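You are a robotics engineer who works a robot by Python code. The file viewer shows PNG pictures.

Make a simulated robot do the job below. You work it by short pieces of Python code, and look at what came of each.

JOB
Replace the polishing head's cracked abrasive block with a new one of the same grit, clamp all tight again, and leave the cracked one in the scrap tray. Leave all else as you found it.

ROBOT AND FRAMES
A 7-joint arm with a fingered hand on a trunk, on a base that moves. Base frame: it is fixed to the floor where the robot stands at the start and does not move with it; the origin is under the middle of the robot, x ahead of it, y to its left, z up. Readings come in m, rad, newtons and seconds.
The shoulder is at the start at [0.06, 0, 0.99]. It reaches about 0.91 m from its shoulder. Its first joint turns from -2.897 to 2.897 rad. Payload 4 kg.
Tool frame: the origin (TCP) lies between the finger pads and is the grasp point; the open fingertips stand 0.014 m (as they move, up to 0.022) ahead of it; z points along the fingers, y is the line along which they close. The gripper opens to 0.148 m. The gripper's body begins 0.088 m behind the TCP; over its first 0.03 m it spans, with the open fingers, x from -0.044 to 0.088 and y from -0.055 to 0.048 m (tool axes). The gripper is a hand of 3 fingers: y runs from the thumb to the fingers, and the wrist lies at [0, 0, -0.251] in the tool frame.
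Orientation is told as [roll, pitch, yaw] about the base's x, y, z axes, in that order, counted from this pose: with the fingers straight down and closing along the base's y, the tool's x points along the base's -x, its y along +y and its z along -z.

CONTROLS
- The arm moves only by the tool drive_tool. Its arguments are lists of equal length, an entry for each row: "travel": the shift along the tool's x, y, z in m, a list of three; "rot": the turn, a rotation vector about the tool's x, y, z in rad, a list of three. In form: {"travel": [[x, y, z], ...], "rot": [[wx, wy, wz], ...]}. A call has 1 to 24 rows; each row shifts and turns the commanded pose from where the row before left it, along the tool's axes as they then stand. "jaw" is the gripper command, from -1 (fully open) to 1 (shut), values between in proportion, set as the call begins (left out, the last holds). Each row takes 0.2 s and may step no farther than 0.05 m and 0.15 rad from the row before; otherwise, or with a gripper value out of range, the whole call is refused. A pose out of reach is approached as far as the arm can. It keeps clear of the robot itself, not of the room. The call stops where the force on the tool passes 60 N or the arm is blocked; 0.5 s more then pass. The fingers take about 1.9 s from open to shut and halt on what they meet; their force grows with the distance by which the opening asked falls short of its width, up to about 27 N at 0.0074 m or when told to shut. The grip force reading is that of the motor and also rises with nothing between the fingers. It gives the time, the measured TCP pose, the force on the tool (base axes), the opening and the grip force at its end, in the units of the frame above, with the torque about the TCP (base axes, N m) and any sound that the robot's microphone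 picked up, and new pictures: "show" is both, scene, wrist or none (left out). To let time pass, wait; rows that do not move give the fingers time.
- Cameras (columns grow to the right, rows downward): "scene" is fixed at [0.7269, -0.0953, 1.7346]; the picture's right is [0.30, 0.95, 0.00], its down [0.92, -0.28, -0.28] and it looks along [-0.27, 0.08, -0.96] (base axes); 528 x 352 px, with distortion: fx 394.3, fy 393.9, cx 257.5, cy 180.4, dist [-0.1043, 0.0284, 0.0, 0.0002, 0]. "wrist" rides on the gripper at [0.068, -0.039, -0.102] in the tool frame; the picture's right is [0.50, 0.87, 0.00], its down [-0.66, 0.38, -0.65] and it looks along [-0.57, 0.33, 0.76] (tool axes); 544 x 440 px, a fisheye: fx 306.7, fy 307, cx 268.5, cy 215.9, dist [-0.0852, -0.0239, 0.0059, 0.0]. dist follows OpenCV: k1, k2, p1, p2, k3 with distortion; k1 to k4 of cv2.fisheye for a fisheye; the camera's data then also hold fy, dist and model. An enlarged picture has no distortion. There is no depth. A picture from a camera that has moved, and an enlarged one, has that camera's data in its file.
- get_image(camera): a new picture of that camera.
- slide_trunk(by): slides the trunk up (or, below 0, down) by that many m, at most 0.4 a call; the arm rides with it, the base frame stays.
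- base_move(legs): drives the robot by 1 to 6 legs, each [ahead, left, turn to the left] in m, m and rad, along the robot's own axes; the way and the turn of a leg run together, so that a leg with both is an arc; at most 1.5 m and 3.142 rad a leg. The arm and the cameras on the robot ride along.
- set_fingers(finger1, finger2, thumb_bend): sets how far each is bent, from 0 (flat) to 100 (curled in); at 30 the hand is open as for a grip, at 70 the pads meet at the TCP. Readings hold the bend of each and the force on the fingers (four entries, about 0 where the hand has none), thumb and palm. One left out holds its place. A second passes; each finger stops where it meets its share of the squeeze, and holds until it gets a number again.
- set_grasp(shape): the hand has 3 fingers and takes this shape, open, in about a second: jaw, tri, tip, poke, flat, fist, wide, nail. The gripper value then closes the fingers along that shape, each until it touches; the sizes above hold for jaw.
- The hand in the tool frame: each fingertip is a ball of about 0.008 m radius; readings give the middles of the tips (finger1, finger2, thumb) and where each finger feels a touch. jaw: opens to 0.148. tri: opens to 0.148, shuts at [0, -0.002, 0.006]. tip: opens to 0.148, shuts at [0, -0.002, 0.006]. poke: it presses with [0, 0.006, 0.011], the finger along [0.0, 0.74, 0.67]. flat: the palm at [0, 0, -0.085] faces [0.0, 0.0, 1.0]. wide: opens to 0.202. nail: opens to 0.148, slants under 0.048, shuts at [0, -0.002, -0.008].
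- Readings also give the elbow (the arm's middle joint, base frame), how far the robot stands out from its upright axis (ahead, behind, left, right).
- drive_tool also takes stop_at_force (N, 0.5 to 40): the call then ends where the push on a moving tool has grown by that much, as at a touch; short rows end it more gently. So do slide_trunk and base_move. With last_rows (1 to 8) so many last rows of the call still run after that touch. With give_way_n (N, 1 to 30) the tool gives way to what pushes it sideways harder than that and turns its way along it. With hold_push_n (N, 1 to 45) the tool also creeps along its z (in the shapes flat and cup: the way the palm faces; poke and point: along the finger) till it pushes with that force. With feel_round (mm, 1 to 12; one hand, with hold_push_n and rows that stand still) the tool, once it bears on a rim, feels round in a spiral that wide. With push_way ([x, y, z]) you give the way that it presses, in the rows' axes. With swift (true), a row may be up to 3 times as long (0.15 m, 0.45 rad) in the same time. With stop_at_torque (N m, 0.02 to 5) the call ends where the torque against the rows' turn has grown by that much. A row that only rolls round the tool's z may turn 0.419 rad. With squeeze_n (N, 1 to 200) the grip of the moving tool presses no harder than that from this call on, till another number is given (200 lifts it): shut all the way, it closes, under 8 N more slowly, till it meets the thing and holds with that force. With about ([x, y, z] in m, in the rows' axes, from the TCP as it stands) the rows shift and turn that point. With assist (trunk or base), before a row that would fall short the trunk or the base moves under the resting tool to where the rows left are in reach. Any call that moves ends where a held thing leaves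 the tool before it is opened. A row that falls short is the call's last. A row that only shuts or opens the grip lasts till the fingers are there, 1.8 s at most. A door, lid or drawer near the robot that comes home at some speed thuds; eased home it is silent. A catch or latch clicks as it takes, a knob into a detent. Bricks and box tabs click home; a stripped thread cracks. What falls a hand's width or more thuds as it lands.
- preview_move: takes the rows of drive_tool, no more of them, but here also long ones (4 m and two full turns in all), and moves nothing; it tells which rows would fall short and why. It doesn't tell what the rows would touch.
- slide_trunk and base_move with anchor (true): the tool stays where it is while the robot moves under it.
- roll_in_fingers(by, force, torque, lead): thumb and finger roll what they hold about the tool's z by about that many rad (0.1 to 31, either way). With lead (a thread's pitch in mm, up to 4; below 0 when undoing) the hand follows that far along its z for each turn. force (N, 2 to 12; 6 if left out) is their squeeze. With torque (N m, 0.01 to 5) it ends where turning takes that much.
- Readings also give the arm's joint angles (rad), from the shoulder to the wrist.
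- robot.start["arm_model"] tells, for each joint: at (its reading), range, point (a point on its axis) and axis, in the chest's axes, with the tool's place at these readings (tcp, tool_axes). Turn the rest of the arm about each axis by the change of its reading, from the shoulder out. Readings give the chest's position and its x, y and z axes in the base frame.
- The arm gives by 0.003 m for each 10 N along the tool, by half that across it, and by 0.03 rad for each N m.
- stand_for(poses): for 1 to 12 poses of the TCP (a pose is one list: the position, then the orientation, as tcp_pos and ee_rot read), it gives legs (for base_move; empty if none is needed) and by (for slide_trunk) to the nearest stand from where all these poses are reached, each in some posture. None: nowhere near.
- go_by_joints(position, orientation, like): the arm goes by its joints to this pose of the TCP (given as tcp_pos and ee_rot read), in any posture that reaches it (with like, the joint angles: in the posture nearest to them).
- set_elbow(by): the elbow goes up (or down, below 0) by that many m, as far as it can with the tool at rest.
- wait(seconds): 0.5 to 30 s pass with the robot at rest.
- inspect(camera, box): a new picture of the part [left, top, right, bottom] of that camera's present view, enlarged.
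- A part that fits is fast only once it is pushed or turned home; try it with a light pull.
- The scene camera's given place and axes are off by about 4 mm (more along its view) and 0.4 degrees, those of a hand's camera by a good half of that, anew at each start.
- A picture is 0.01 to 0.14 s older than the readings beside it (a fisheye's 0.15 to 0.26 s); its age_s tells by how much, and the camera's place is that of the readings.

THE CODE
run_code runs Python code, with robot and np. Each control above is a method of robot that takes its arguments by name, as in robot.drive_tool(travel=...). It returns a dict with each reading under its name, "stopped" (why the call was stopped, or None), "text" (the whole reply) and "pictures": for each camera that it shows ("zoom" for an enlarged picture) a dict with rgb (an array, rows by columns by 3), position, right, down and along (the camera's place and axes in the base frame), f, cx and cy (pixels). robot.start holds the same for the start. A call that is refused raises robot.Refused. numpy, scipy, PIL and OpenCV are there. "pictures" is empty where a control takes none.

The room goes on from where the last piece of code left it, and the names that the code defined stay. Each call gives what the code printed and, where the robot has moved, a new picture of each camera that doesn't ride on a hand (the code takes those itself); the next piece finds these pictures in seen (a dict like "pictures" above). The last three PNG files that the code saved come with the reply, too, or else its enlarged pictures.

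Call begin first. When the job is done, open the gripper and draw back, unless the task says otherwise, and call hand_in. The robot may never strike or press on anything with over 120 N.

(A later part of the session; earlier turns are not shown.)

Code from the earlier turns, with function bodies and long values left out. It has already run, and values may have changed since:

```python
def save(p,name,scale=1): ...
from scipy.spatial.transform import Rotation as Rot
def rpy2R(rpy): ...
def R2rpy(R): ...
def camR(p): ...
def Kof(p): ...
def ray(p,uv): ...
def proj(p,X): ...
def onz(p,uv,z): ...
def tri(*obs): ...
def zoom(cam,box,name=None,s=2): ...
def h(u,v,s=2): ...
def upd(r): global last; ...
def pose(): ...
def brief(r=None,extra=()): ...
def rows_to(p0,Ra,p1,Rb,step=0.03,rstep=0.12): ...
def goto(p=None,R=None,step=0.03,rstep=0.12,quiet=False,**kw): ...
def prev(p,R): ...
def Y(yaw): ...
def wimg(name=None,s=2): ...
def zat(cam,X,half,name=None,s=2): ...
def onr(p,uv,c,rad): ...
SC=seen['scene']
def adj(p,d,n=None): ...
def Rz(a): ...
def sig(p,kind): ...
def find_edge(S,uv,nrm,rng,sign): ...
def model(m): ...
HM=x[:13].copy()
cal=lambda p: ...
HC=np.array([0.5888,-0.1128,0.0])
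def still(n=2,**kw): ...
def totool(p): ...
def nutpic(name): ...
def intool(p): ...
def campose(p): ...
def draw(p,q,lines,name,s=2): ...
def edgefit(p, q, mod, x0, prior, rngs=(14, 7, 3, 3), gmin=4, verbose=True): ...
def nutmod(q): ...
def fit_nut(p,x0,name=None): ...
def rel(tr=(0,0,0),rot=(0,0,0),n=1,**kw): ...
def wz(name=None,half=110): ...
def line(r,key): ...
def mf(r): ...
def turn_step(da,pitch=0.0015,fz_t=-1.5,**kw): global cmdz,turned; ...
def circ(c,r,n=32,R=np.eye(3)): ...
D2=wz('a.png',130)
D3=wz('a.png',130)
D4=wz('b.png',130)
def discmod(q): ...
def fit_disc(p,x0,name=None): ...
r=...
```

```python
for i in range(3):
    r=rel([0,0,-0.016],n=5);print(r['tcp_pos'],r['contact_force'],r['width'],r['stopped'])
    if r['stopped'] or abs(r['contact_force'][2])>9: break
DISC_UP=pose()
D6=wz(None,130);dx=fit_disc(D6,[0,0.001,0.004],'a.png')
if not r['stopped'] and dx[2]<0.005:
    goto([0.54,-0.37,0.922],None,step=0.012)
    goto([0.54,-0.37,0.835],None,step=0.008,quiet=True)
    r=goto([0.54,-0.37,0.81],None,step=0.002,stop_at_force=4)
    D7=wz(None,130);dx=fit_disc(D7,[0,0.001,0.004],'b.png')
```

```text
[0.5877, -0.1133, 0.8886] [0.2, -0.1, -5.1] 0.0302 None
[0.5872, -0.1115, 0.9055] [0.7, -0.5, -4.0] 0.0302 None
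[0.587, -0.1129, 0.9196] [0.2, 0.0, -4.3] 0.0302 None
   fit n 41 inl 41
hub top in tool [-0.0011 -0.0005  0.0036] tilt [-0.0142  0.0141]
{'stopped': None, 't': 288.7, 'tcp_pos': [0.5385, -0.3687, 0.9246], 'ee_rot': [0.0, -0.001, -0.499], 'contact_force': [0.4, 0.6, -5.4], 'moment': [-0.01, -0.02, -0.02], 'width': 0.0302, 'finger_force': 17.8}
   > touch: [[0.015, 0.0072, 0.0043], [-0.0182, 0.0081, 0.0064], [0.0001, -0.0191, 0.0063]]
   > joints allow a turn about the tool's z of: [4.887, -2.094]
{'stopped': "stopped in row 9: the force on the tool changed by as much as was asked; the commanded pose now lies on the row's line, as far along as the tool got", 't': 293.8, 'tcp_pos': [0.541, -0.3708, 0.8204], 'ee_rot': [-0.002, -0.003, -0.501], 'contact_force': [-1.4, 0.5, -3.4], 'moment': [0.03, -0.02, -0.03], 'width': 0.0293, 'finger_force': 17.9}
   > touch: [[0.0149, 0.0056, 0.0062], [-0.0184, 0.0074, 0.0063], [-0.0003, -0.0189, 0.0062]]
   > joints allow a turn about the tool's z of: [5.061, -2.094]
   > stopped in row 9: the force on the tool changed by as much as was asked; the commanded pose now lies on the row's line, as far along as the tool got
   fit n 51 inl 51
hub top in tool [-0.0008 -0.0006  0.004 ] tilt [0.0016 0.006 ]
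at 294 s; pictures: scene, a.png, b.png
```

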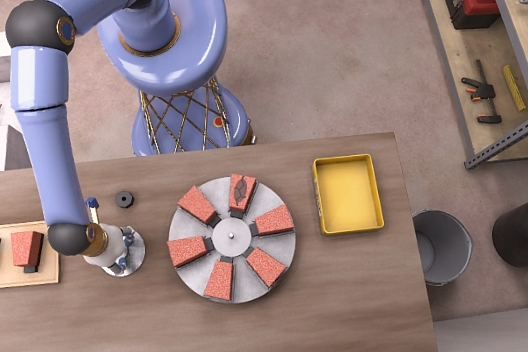

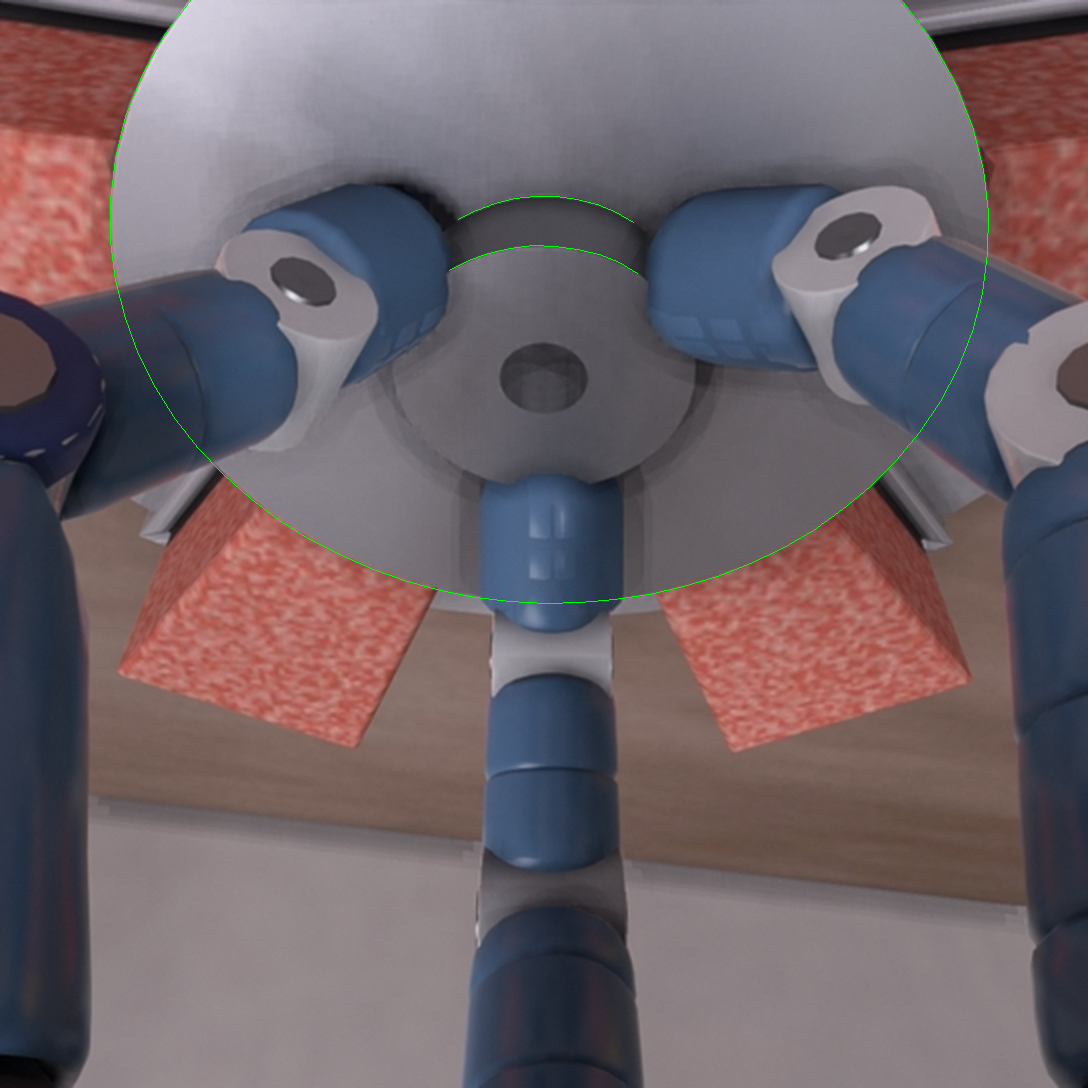

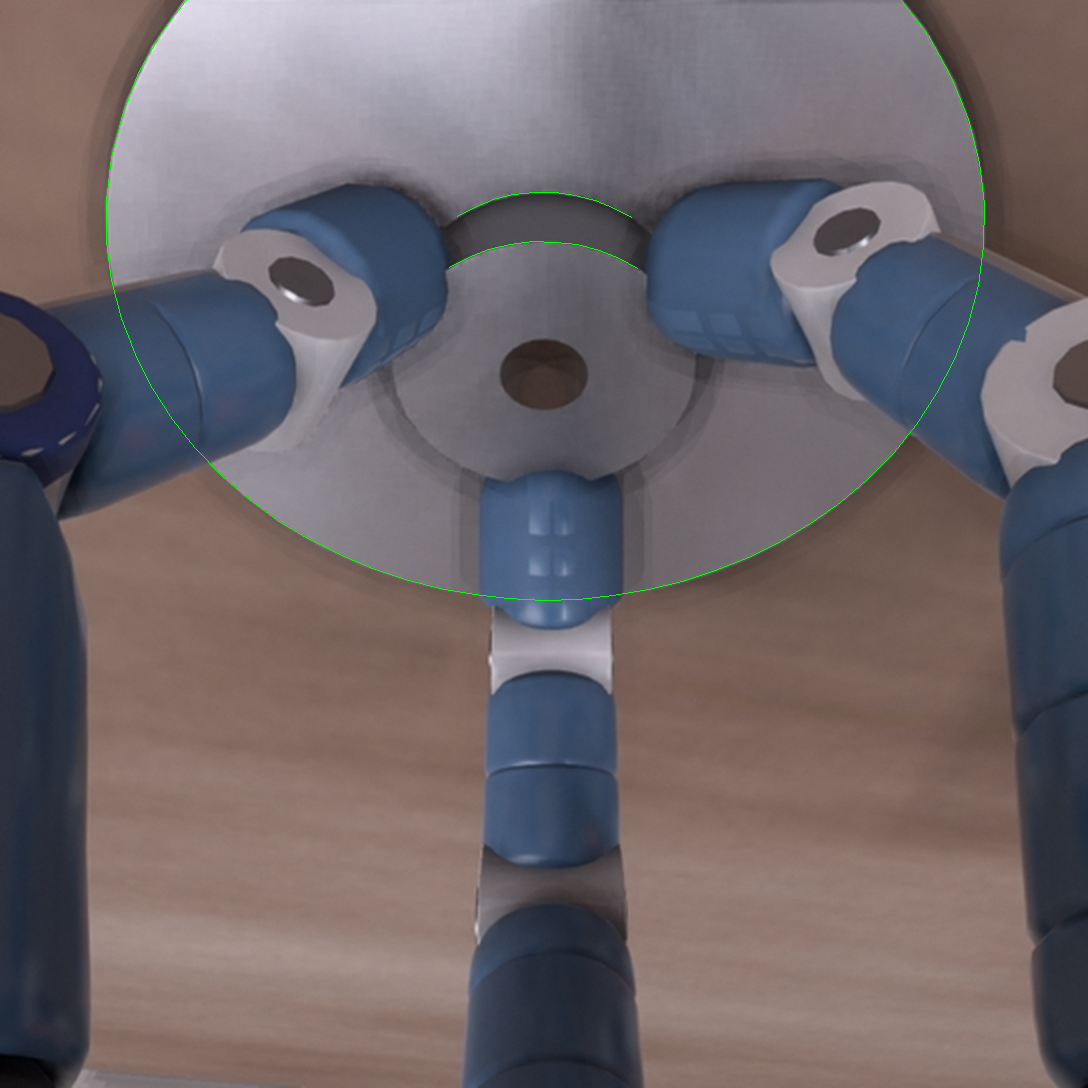

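```python
rel([0,0,0.001]);r=still(4);print(mf(r))
still(2,jaw=0.3)
D7=wz(None,130);dx=fit_disc(D7,[0,0.001,0.004]);P,R=pose();DISCP=P+R@dx[:3];print(DISCP)
rel([0,0,-0.03],n=3);goto([0.54,-0.37,0.95],None,quiet=True)
upd(robot.set_grasp(shape='jaw'))
AB=HM[5]+2*np.pi/3; print(np.degrees(AB))
er=np.array([np.cos(AB),np.sin(AB),0]);et=np.array([-np.sin(AB),np.cos(AB),0])
E0=zoom('scene',[190,165,280,265],'a.png')
goto(HC+er*0.10+[0,0,0.96],Y(AB-np.pi))
E1=wimg('b.png');E2=zat('wrist',HC+er*0.07+[0,0,0.85],110,'c.png')
```

```text
[-0.86  0.09 -0.3 ]
   fit n 52 inl 50
hub top in tool [-0.0008 -0.0007  0.0036] tilt [0.0023 0.0067]
[ 0.5416 -0.3718  0.8166]
151.03403907992507
{'stopped': None, 't': 303.1, 'tcp_pos': [0.499, -0.0635, 0.96], 'ee_rot': [0.001, -0.002, -0.502], 'contact_force': [0.6, -0.6, 0.0], 'moment': [0.02, 0.01, 0.02], 'width': 0.1464, 'finger_force': 0.0}
   > joints allow a turn about the tool's z of: [4.538, -2.967]
at 303 s; pictures: scene, a.png, b.png, c.png
```

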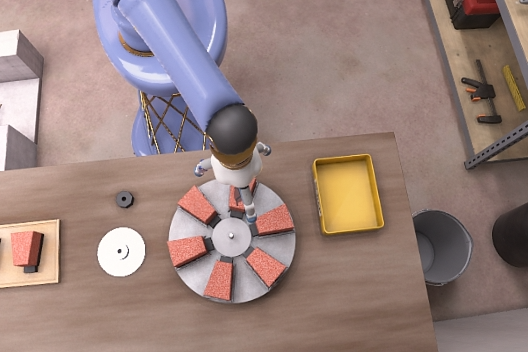

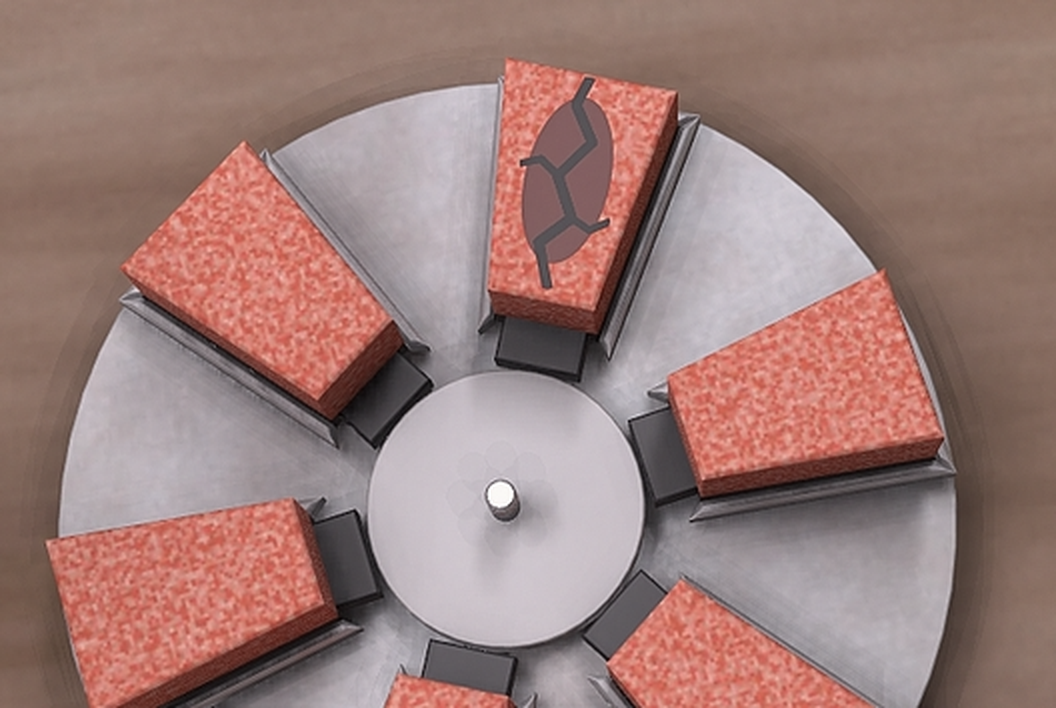

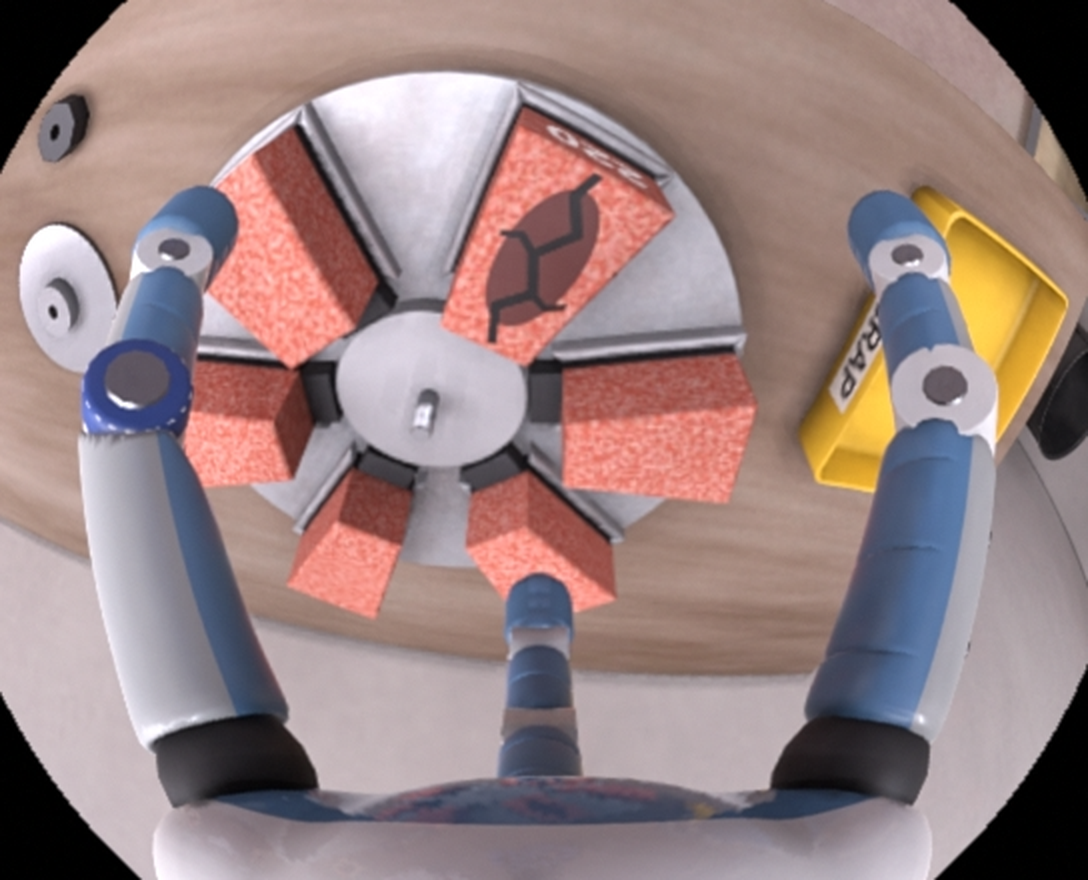

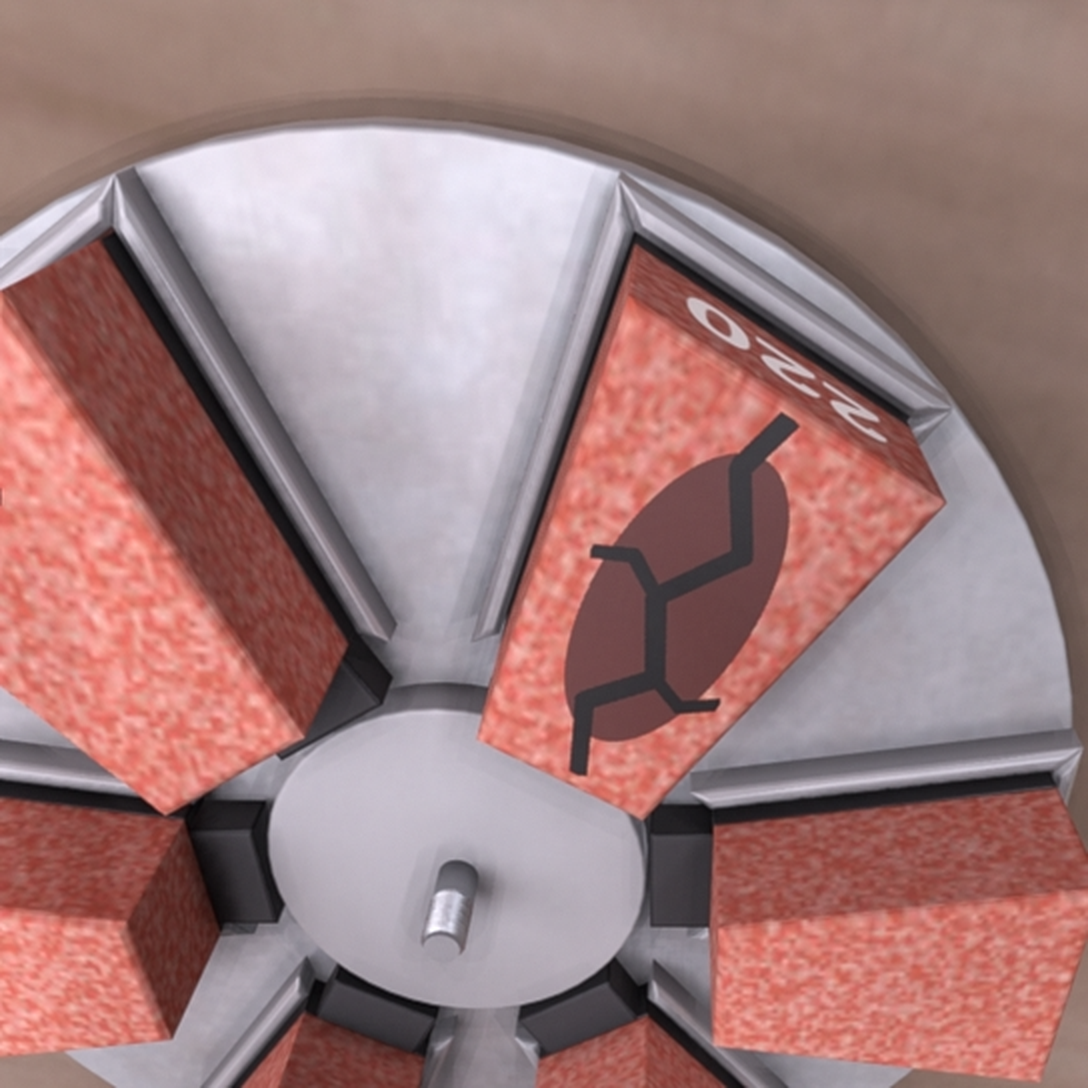

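```python
upd(robot.set_grasp(shape='tri'))
YB=AB+np.pi/2-2*np.pi
GB=HC+er*0.109
goto(GB+[0,0,0.93],Y(YB),jaw=-0.05)
goto(GB+[0,0,0.89],Y(YB),quiet=True)
goto(GB+[0,0,0.869],Y(YB),step=0.005,stop_at_force=3)
def bz(name=None): return zoom('wrist',[130,70,410,350],name)
K0=bz('a.png');wimg('b.png')
```

```text
{'stopped': None, 't': 307.1, 'tcp_pos': [0.4925, -0.0584, 0.9293], 'ee_rot': [0.001, -0.005, -2.08], 'contact_force': [1.1, 0.3, -0.4], 'moment': [0.02, -0.01, 0.0], 'width': 0.0779, 'finger_force': 0.0}
   > joints allow a turn about the tool's z of: [2.967, -4.538]
{'stopped': None, 't': 309.2, 'tcp_pos': [0.4933, -0.0608, 0.8699], 'ee_rot': [0.0, 0.005, -2.073], 'contact_force': [0.5, -0.2, 0.9], 'moment': [-0.02, 0.03, -0.02], 'width': 0.0779, 'finger_force': 0.0}
   > joints allow a turn about the tool's z of: [2.967, -4.538]
at 309 s; pictures: scene, a.png, b.png
```

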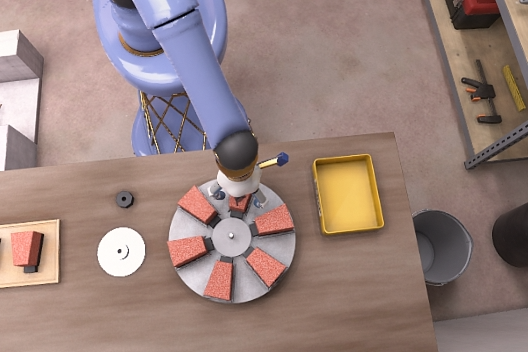

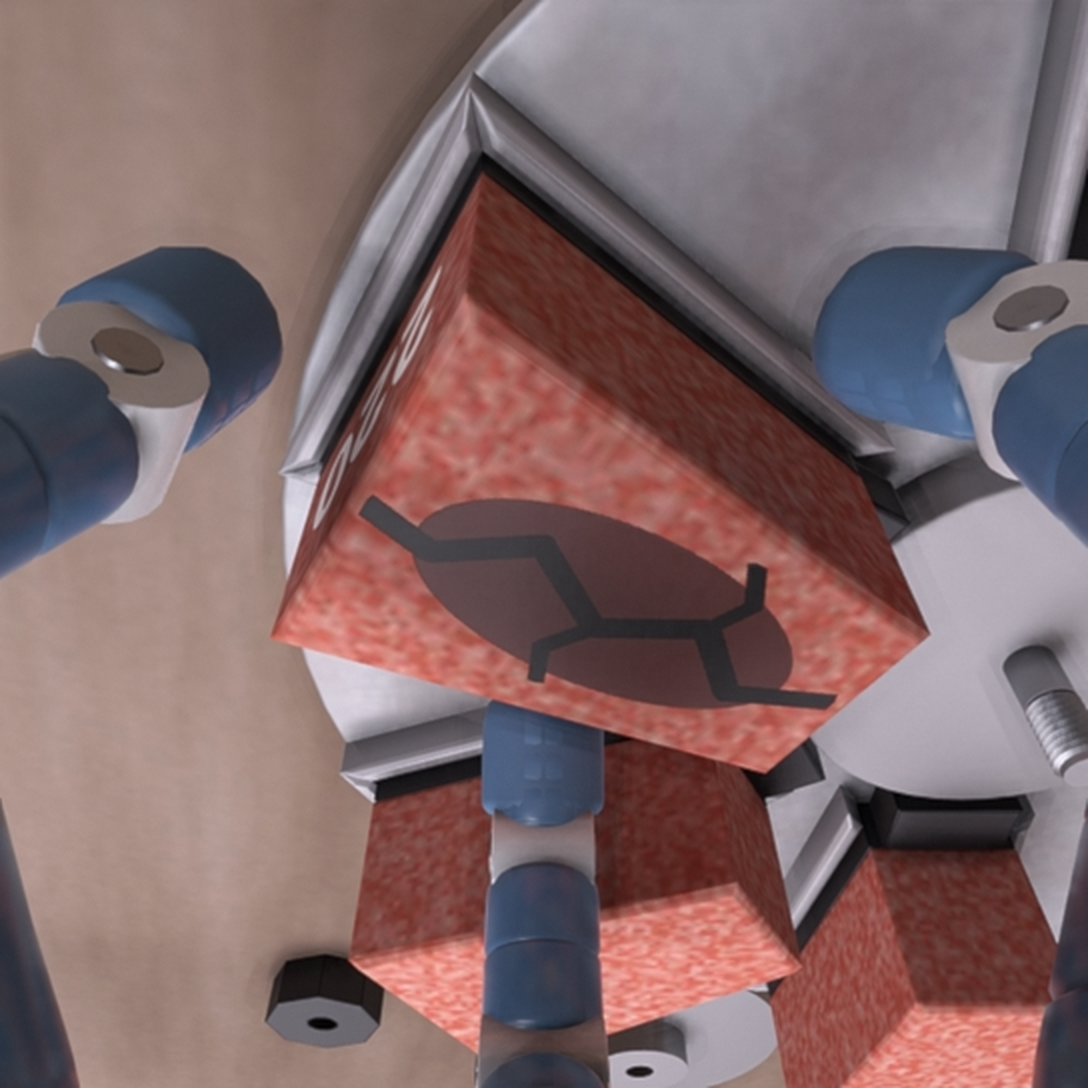

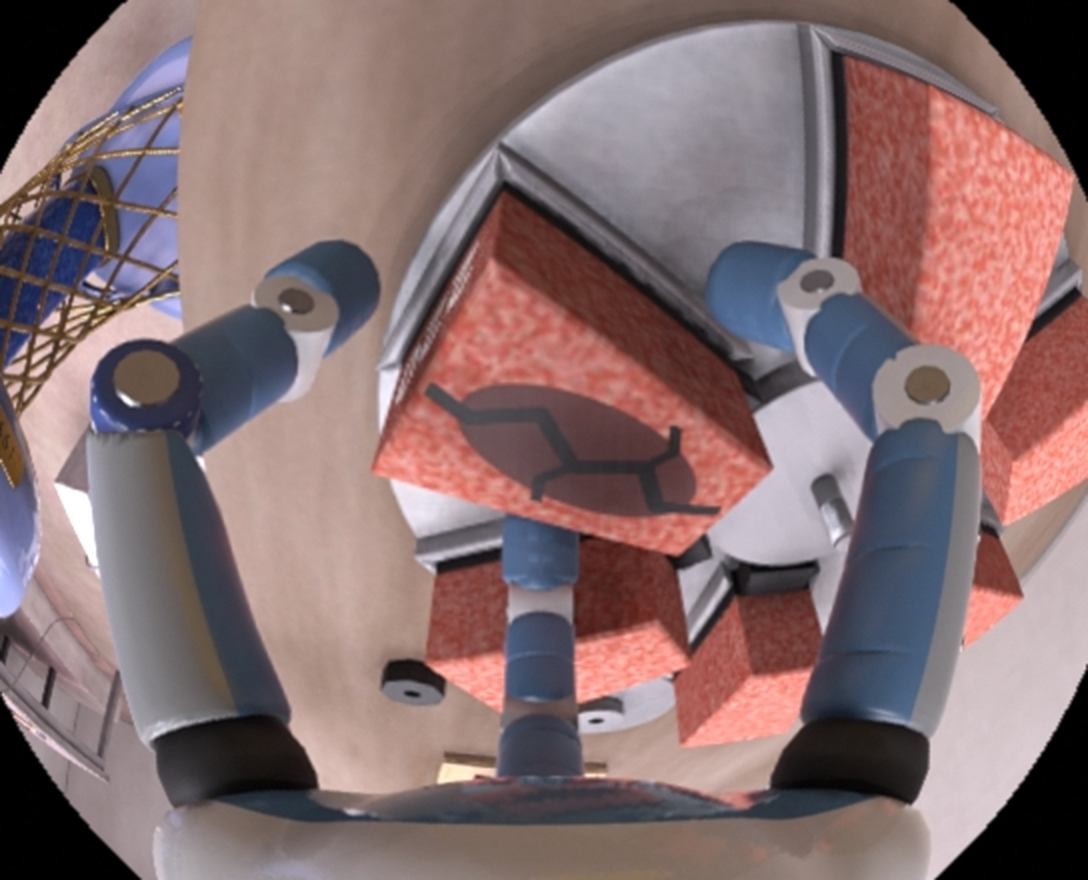

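```python
BQ=np.array([[0.0279,-0.0262,0],[0.0168,0.0489,0],[-0.0168,0.0489,0],[-0.0279,-0.0262,0]]);BH=0.038
def blockmod(q):
    def mod(x):
        R=Rot.from_rotvec(x[3:6]).as_matrix();Q=BQ@R.T+x[:3];dz=R@np.array([0,0,BH]);cen=Q.mean(0);out=[];vis=[];ns=[]
        for j in range(4):
            a,b=Q[j],Q[(j+1)%4];t=(b-a)/np.linalg.norm(b-a);n=np.cross(t,R[:,2]);n*=np.sign(n@(a-cen))
            P=a+np.outer(np.linspace(.06,.94,14),b-a);v=q['position']-P.mean(0);f=v@n/np.linalg.norm(v);vis.append(f>0);ns.append(n)
            out.append(('red',P,n,t,-1 if f<0 else 0));out.append(('nut',P,n,t,-1 if f>0.1 else 0));out.append(('red',P+dz,n,t,-1 if f>0.05 else 0))
        for j in range(4):
            n=ns[j]+ns[j-1];n/=np.linalg.norm(n)
            out.append(('red',Q[j]+np.outer(np.linspace(.1,.9,8),dz),n,R[:,2],-1 if vis[j]!=vis[j-1] else 0))
        return out
    return mod
def fit_block(p,x0,name=None,q=None,rngs=(14,7,3,3)):
    q=q or intool(p);mod=blockmod(q)
    x=edgefit(p,q,mod,x0,np.array([.005,.005,.005,.05,.05,.1]),gmin=4,rngs=rngs)
    if name: draw(p,q,[m[1] for m in mod(x) if m[4]],name)
    print('block in tool',x[:3],'rot',x[3:]);return x
bx0=fit_block(K0,[0,0,-0.012,0,0,0],'a.png')
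r=still(6,jaw=1,squeeze_n=15);brief(r,('fingertips','finger forces'))
K1=bz();bx1=fit_block(K1,bx0,'b.png');BLK_GRIP=pose()
```

```text
fit n 98 inl 82
block in tool [ 0.      0.0008 -0.0105] rot [0.0063 0.0059 0.0015]
{'stopped': None, 't': 311.6, 'tcp_pos': [0.4933, -0.061, 0.8697], 'ee_rot': [0.001, 0.005, -2.073], 'contact_force': [0.3, 0.1, -0.5], 'moment': [-0.01, 0.04, -0.02], 'width': 0.0486, 'finger_force': 14.7, 'fingertips': [[0.0277, 0.0153, 0.0049], [-0.0271, 0.0151, 0.0063], [0.0006, -0.0312, 0.0057]], 'finger forces': [12.1, 12.8, 0.0, 0.0, 12.3, 0.0]}
   > mean force: [-0.17, -0.25, 0.12]
   > touch: [[0.0215, 0.0146, 0.0045], [-0.022, 0.0139, 0.0061], [0.0003, -0.0255, 0.0047]]
   > joints allow a turn about the tool's z of: [2.967, -4.538]
   fit n 84 inl 67
block in tool [ 0.0001  0.0009 -0.0127] rot [ 0.0032  0.0051 -0.0016]
at 312 s; pictures: scene, a.png, b.png
```

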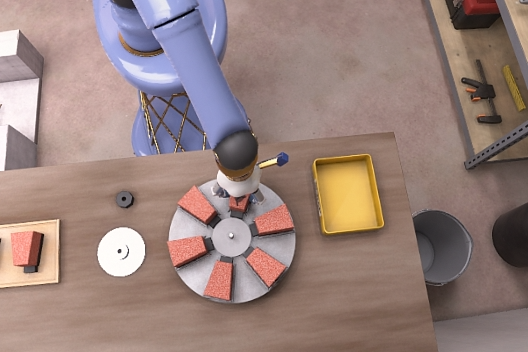

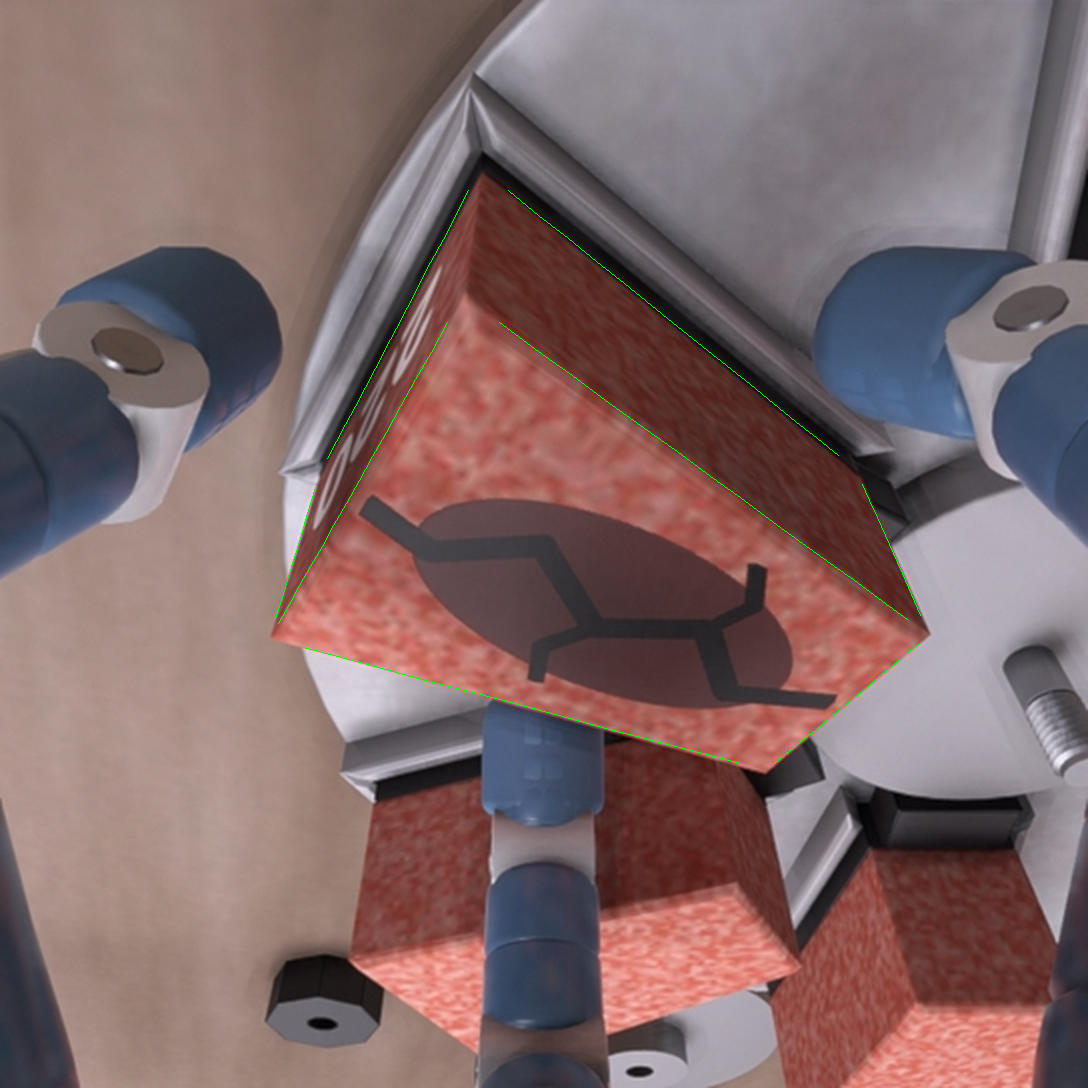

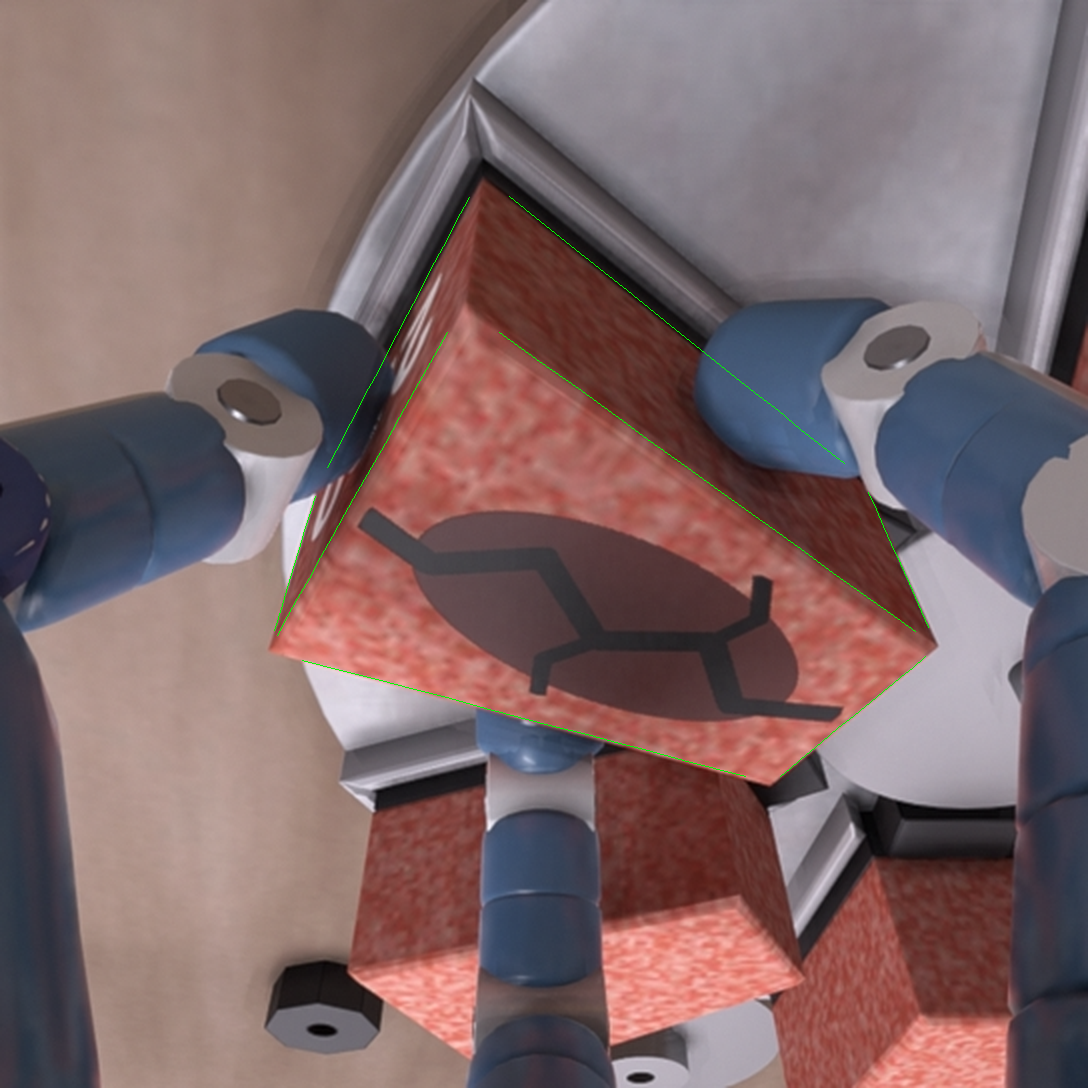

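```python
r=rel([0,0,-0.015],n=6);r=still(4);brief(r,('finger forces',))
K2=bz();bx2=fit_block(K2,bx1,'a.png');K2pose=pose()
if abs(mf(r)[2])<8:
    rel([0,0,-0.065],n=7)
    prev([0.545,0.175,0.95],Y(np.radians(-102)));prev([0.545,0.175,0.84],Y(np.radians(-102)))
    goto([0.53,0.15,0.95],Y(np.radians(-102)),step=0.015);still(2)
    T0=wimg('b.png')
```

```text
{'stopped': None, 't': 314.0, 'tcp_pos': [0.4935, -0.06, 0.8843], 'ee_rot': [0.0, 0.005, -2.073], 'contact_force': [0.6, -0.8, -2.8], 'moment': [-0.03, 0.03, 0.01], 'width': 0.0477, 'finger_force': 14.8, 'finger forces': [12.3, 13.1, 0.0, 0.0, 11.5, 0.0]}
   > mean force: [0.13, 0.07, -3.41]
   > touch: [[0.0222, 0.0149, 0.0063], [-0.0216, 0.0152, 0.0059], [0.0002, -0.0251, 0.0045]]
   > joints allow a turn about the tool's z of: [2.967, -4.538]
   fit n 84 inl 70
block in tool [ 0.0001  0.0019 -0.0125] rot [0.0166 0.0047 0.0023]
every row is in reach
fingertips at the last pose, as now bent (base frame): [[0.567, 0.199, 0.943], [0.555, 0.146, 0.943], [0.516, 0.182, 0.944]]
every row is in reach
fingertips at the last pose, as now bent (base frame): [[0.567, 0.198, 0.833], [0.555, 0.145, 0.833], [0.516, 0.181, 0.834]]
{'stopped': None, 't': 319.2, 'tcp_pos': [0.53, 0.151, 0.9475], 'ee_rot': [0.0, -0.007, -1.785], 'contact_force': [-0.9, 1.0, -3.6], 'moment': [0.03, 0.05, 0.02], 'width': 0.0469, 'finger_force': 14.9}
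   > touch: [[0.0225, 0.015, 0.0056], [-0.0217, 0.0158, 0.006], [0.0007, -0.0244, 0.0048]]
   > joints allow a turn about the tool's z of: [2.443, -4.189]
at 320 s; pictures: scene, a.png, b.png
```

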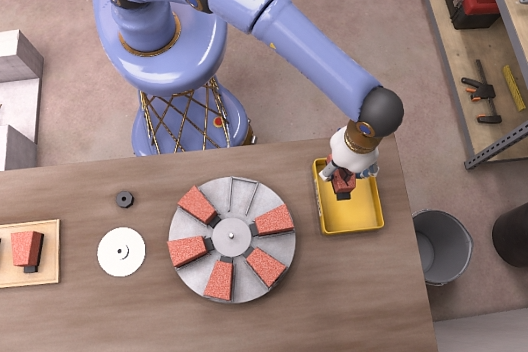

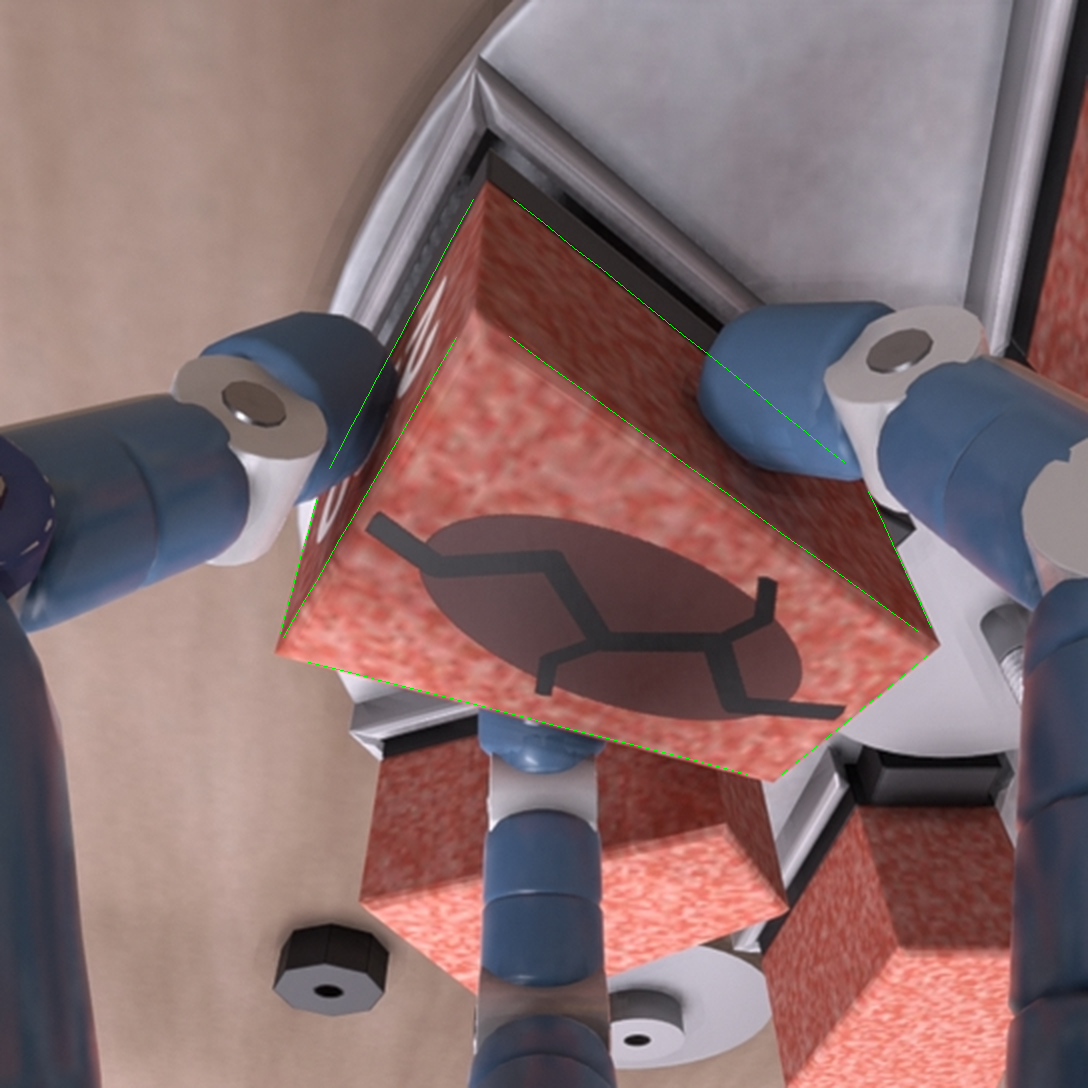

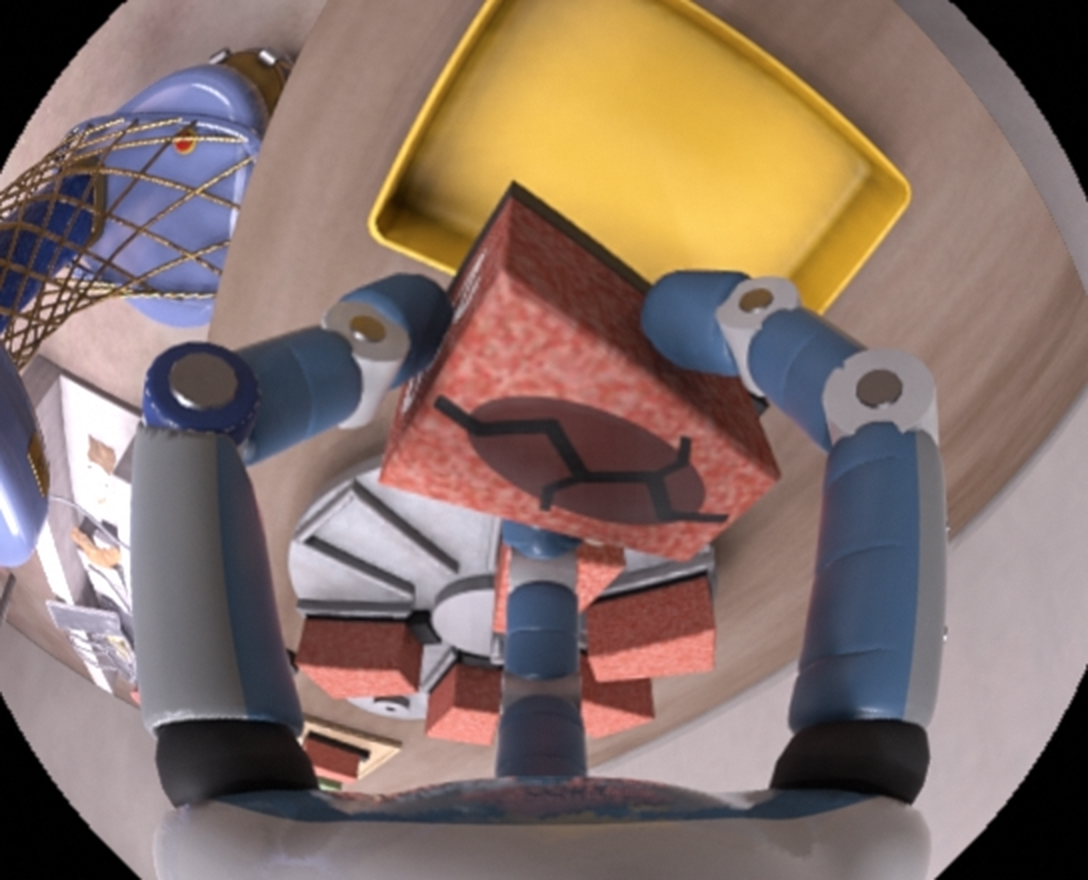

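```python
q=cal(T0)
print(tri((q,h(372,232)),(SC,(314,160))),tri((q,h(909,190)),(SC,(384,229))))
fit_block(bz(),bx2)
goto([0.547,0.178,0.90],Y(np.radians(-102)),step=0.012)
goto([0.547,0.178,0.856],Y(np.radians(-102)),step=0.006,stop_at_force=4)
r=goto([0.547,0.178,0.83],None,step=0.002,stop_at_force=4)
wimg('a.png');zoom('scene',[290,120,410,250],'b.png')
```

```text
(array([0.4693, 0.1277, 0.8397]), [0.0015, 0.0015]) (array([0.6737, 0.2282, 0.8308]), [0.0018, 0.0018])
   fit n 84 inl 71
block in tool [ 0.0001  0.0028 -0.0125] rot [0.012  0.012  0.0007]
{'stopped': None, 't': 321.1, 'tcp_pos': [0.5469, 0.1776, 0.9015], 'ee_rot': [0.003, -0.002, -1.776], 'contact_force': [-0.4, -0.8, -4.3], 'moment': [0.02, 0.03, 0.02], 'width': 0.047, 'finger_force': 15.4}
   > touch: [[0.0231, 0.0158, 0.0052], [-0.0222, 0.016, 0.0054], [-0.0004, -0.0235, 0.0049]]
   > joints allow a turn about the tool's z of: [2.443, -4.014]
{'stopped': None, 't': 323.4, 'tcp_pos': [0.5473, 0.1783, 0.8549], 'ee_rot': [0.003, -0.002, -1.776], 'contact_force': [0.5, -0.2, -3.6], 'moment': [0.04, 0.04, 0.01], 'width': 0.047, 'finger_force': 15.2}
   > touch: [[0.0232, 0.0157, 0.0053], [-0.0221, 0.0169, 0.0065], [0.0, -0.0238, 0.0054]]
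   > joints allow a turn about the tool's z of: [2.443, -4.189]
{'stopped': "stopped in row 10: the force on the tool changed by as much as was asked; the commanded pose now lies on the row's line, as far along as the tool got", 't': 325.9, 'tcp_pos': [0.5475, 0.1784, 0.843], 'ee_rot': [0.007, -0.002, -1.776], 'contact_force': [1.1, 0.6, -2.2], 'moment': [0.01, -0.03, -0.02], 'width': 0.0468, 'finger_force': 15.4}
   > touch: [[0.0234, 0.0162, 0.0051], [-0.0215, 0.0163, 0.006], [-0.0004, -0.0223, 0.0048]]
   > joints allow a turn about the tool's z of: [2.443, -4.189]
   > stopped in row 10: the force on the tool changed by as much as was asked; the commanded pose now lies on the row's line, as far along as the tool got
at 326 s; pictures: scene, a.png, b.png
```

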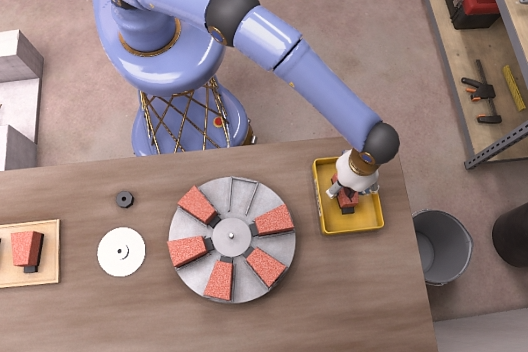

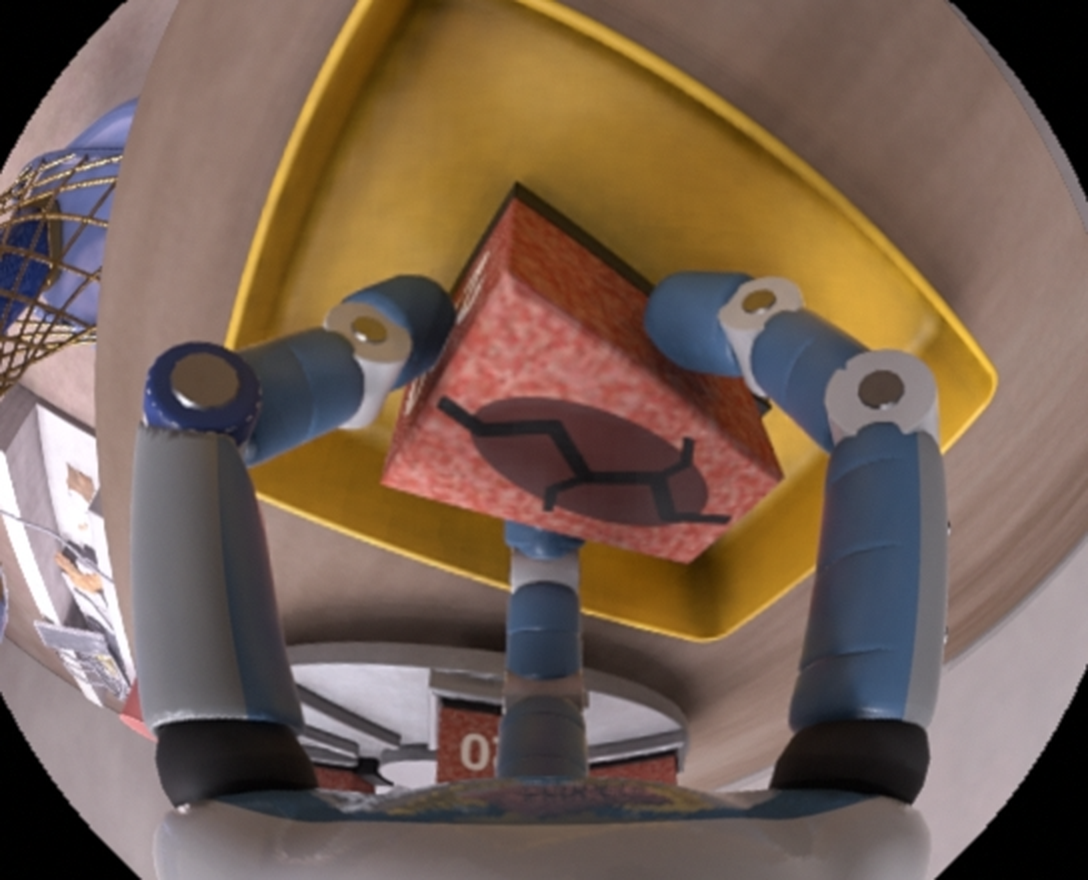

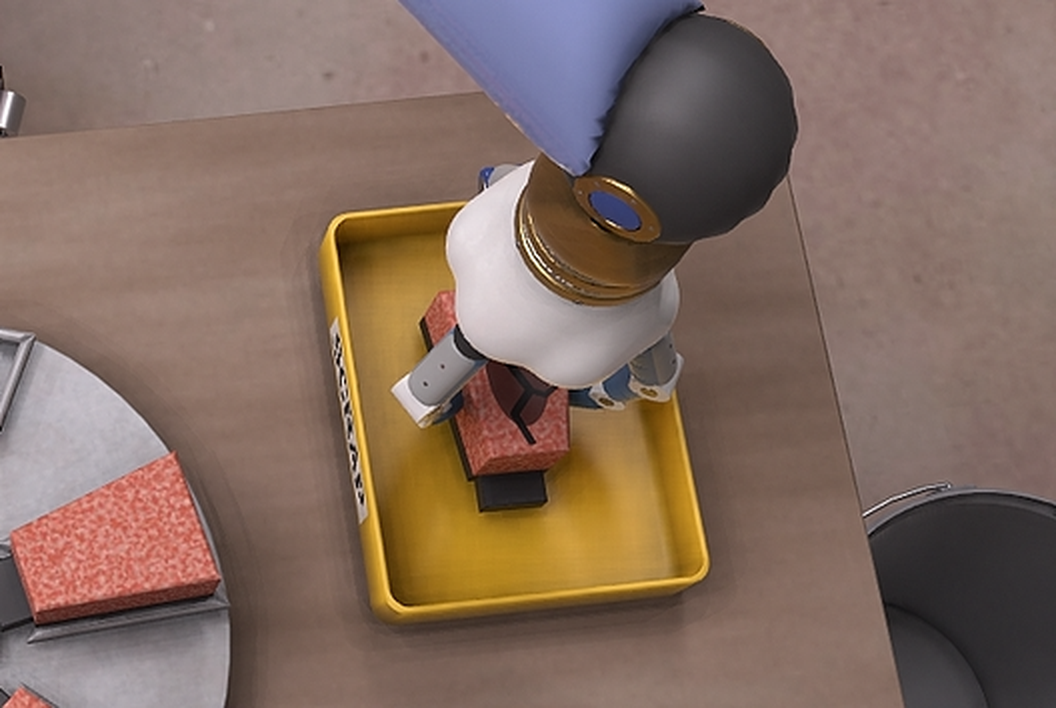

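```python
rel([0,0,0.001]);r=still(3);print(mf(r))
still(2,jaw=-0.02)
goto([0.547,0.178,0.94],None,step=0.015,quiet=True)
goto(GB+[0,0,0.94],Y(YB),quiet=True);still(3)
K3=zat('wrist',HC+er*0.09+[0,0,0.83],110,'a.png')
K3pose=pose()
goto([0.47,-0.35,0.96],Y(np.radians(-101.5)),quiet=True)
goto([0.455,-0.57,0.93],Y(np.radians(-101.5)));still(3)
N0=wimg('b.png');N1=zat('wrist',[0.47,-0.58,0.85],110,'c.png')
```

```text
[ 0.03  0.47 -0.3 ]
{'stopped': None, 't': 338.1, 'tcp_pos': [0.452, -0.568, 0.9289], 'ee_rot': [-0.003, 0.002, -1.776], 'contact_force': [0.7, 0.8, 0.2], 'moment': [0.0, 0.01, 0.0], 'width': 0.0749, 'finger_force': 0.1}
   > joints allow a turn about the tool's z of: [4.014, -2.793]
at 339 s; pictures: scene, a.png, b.png, c.png
```

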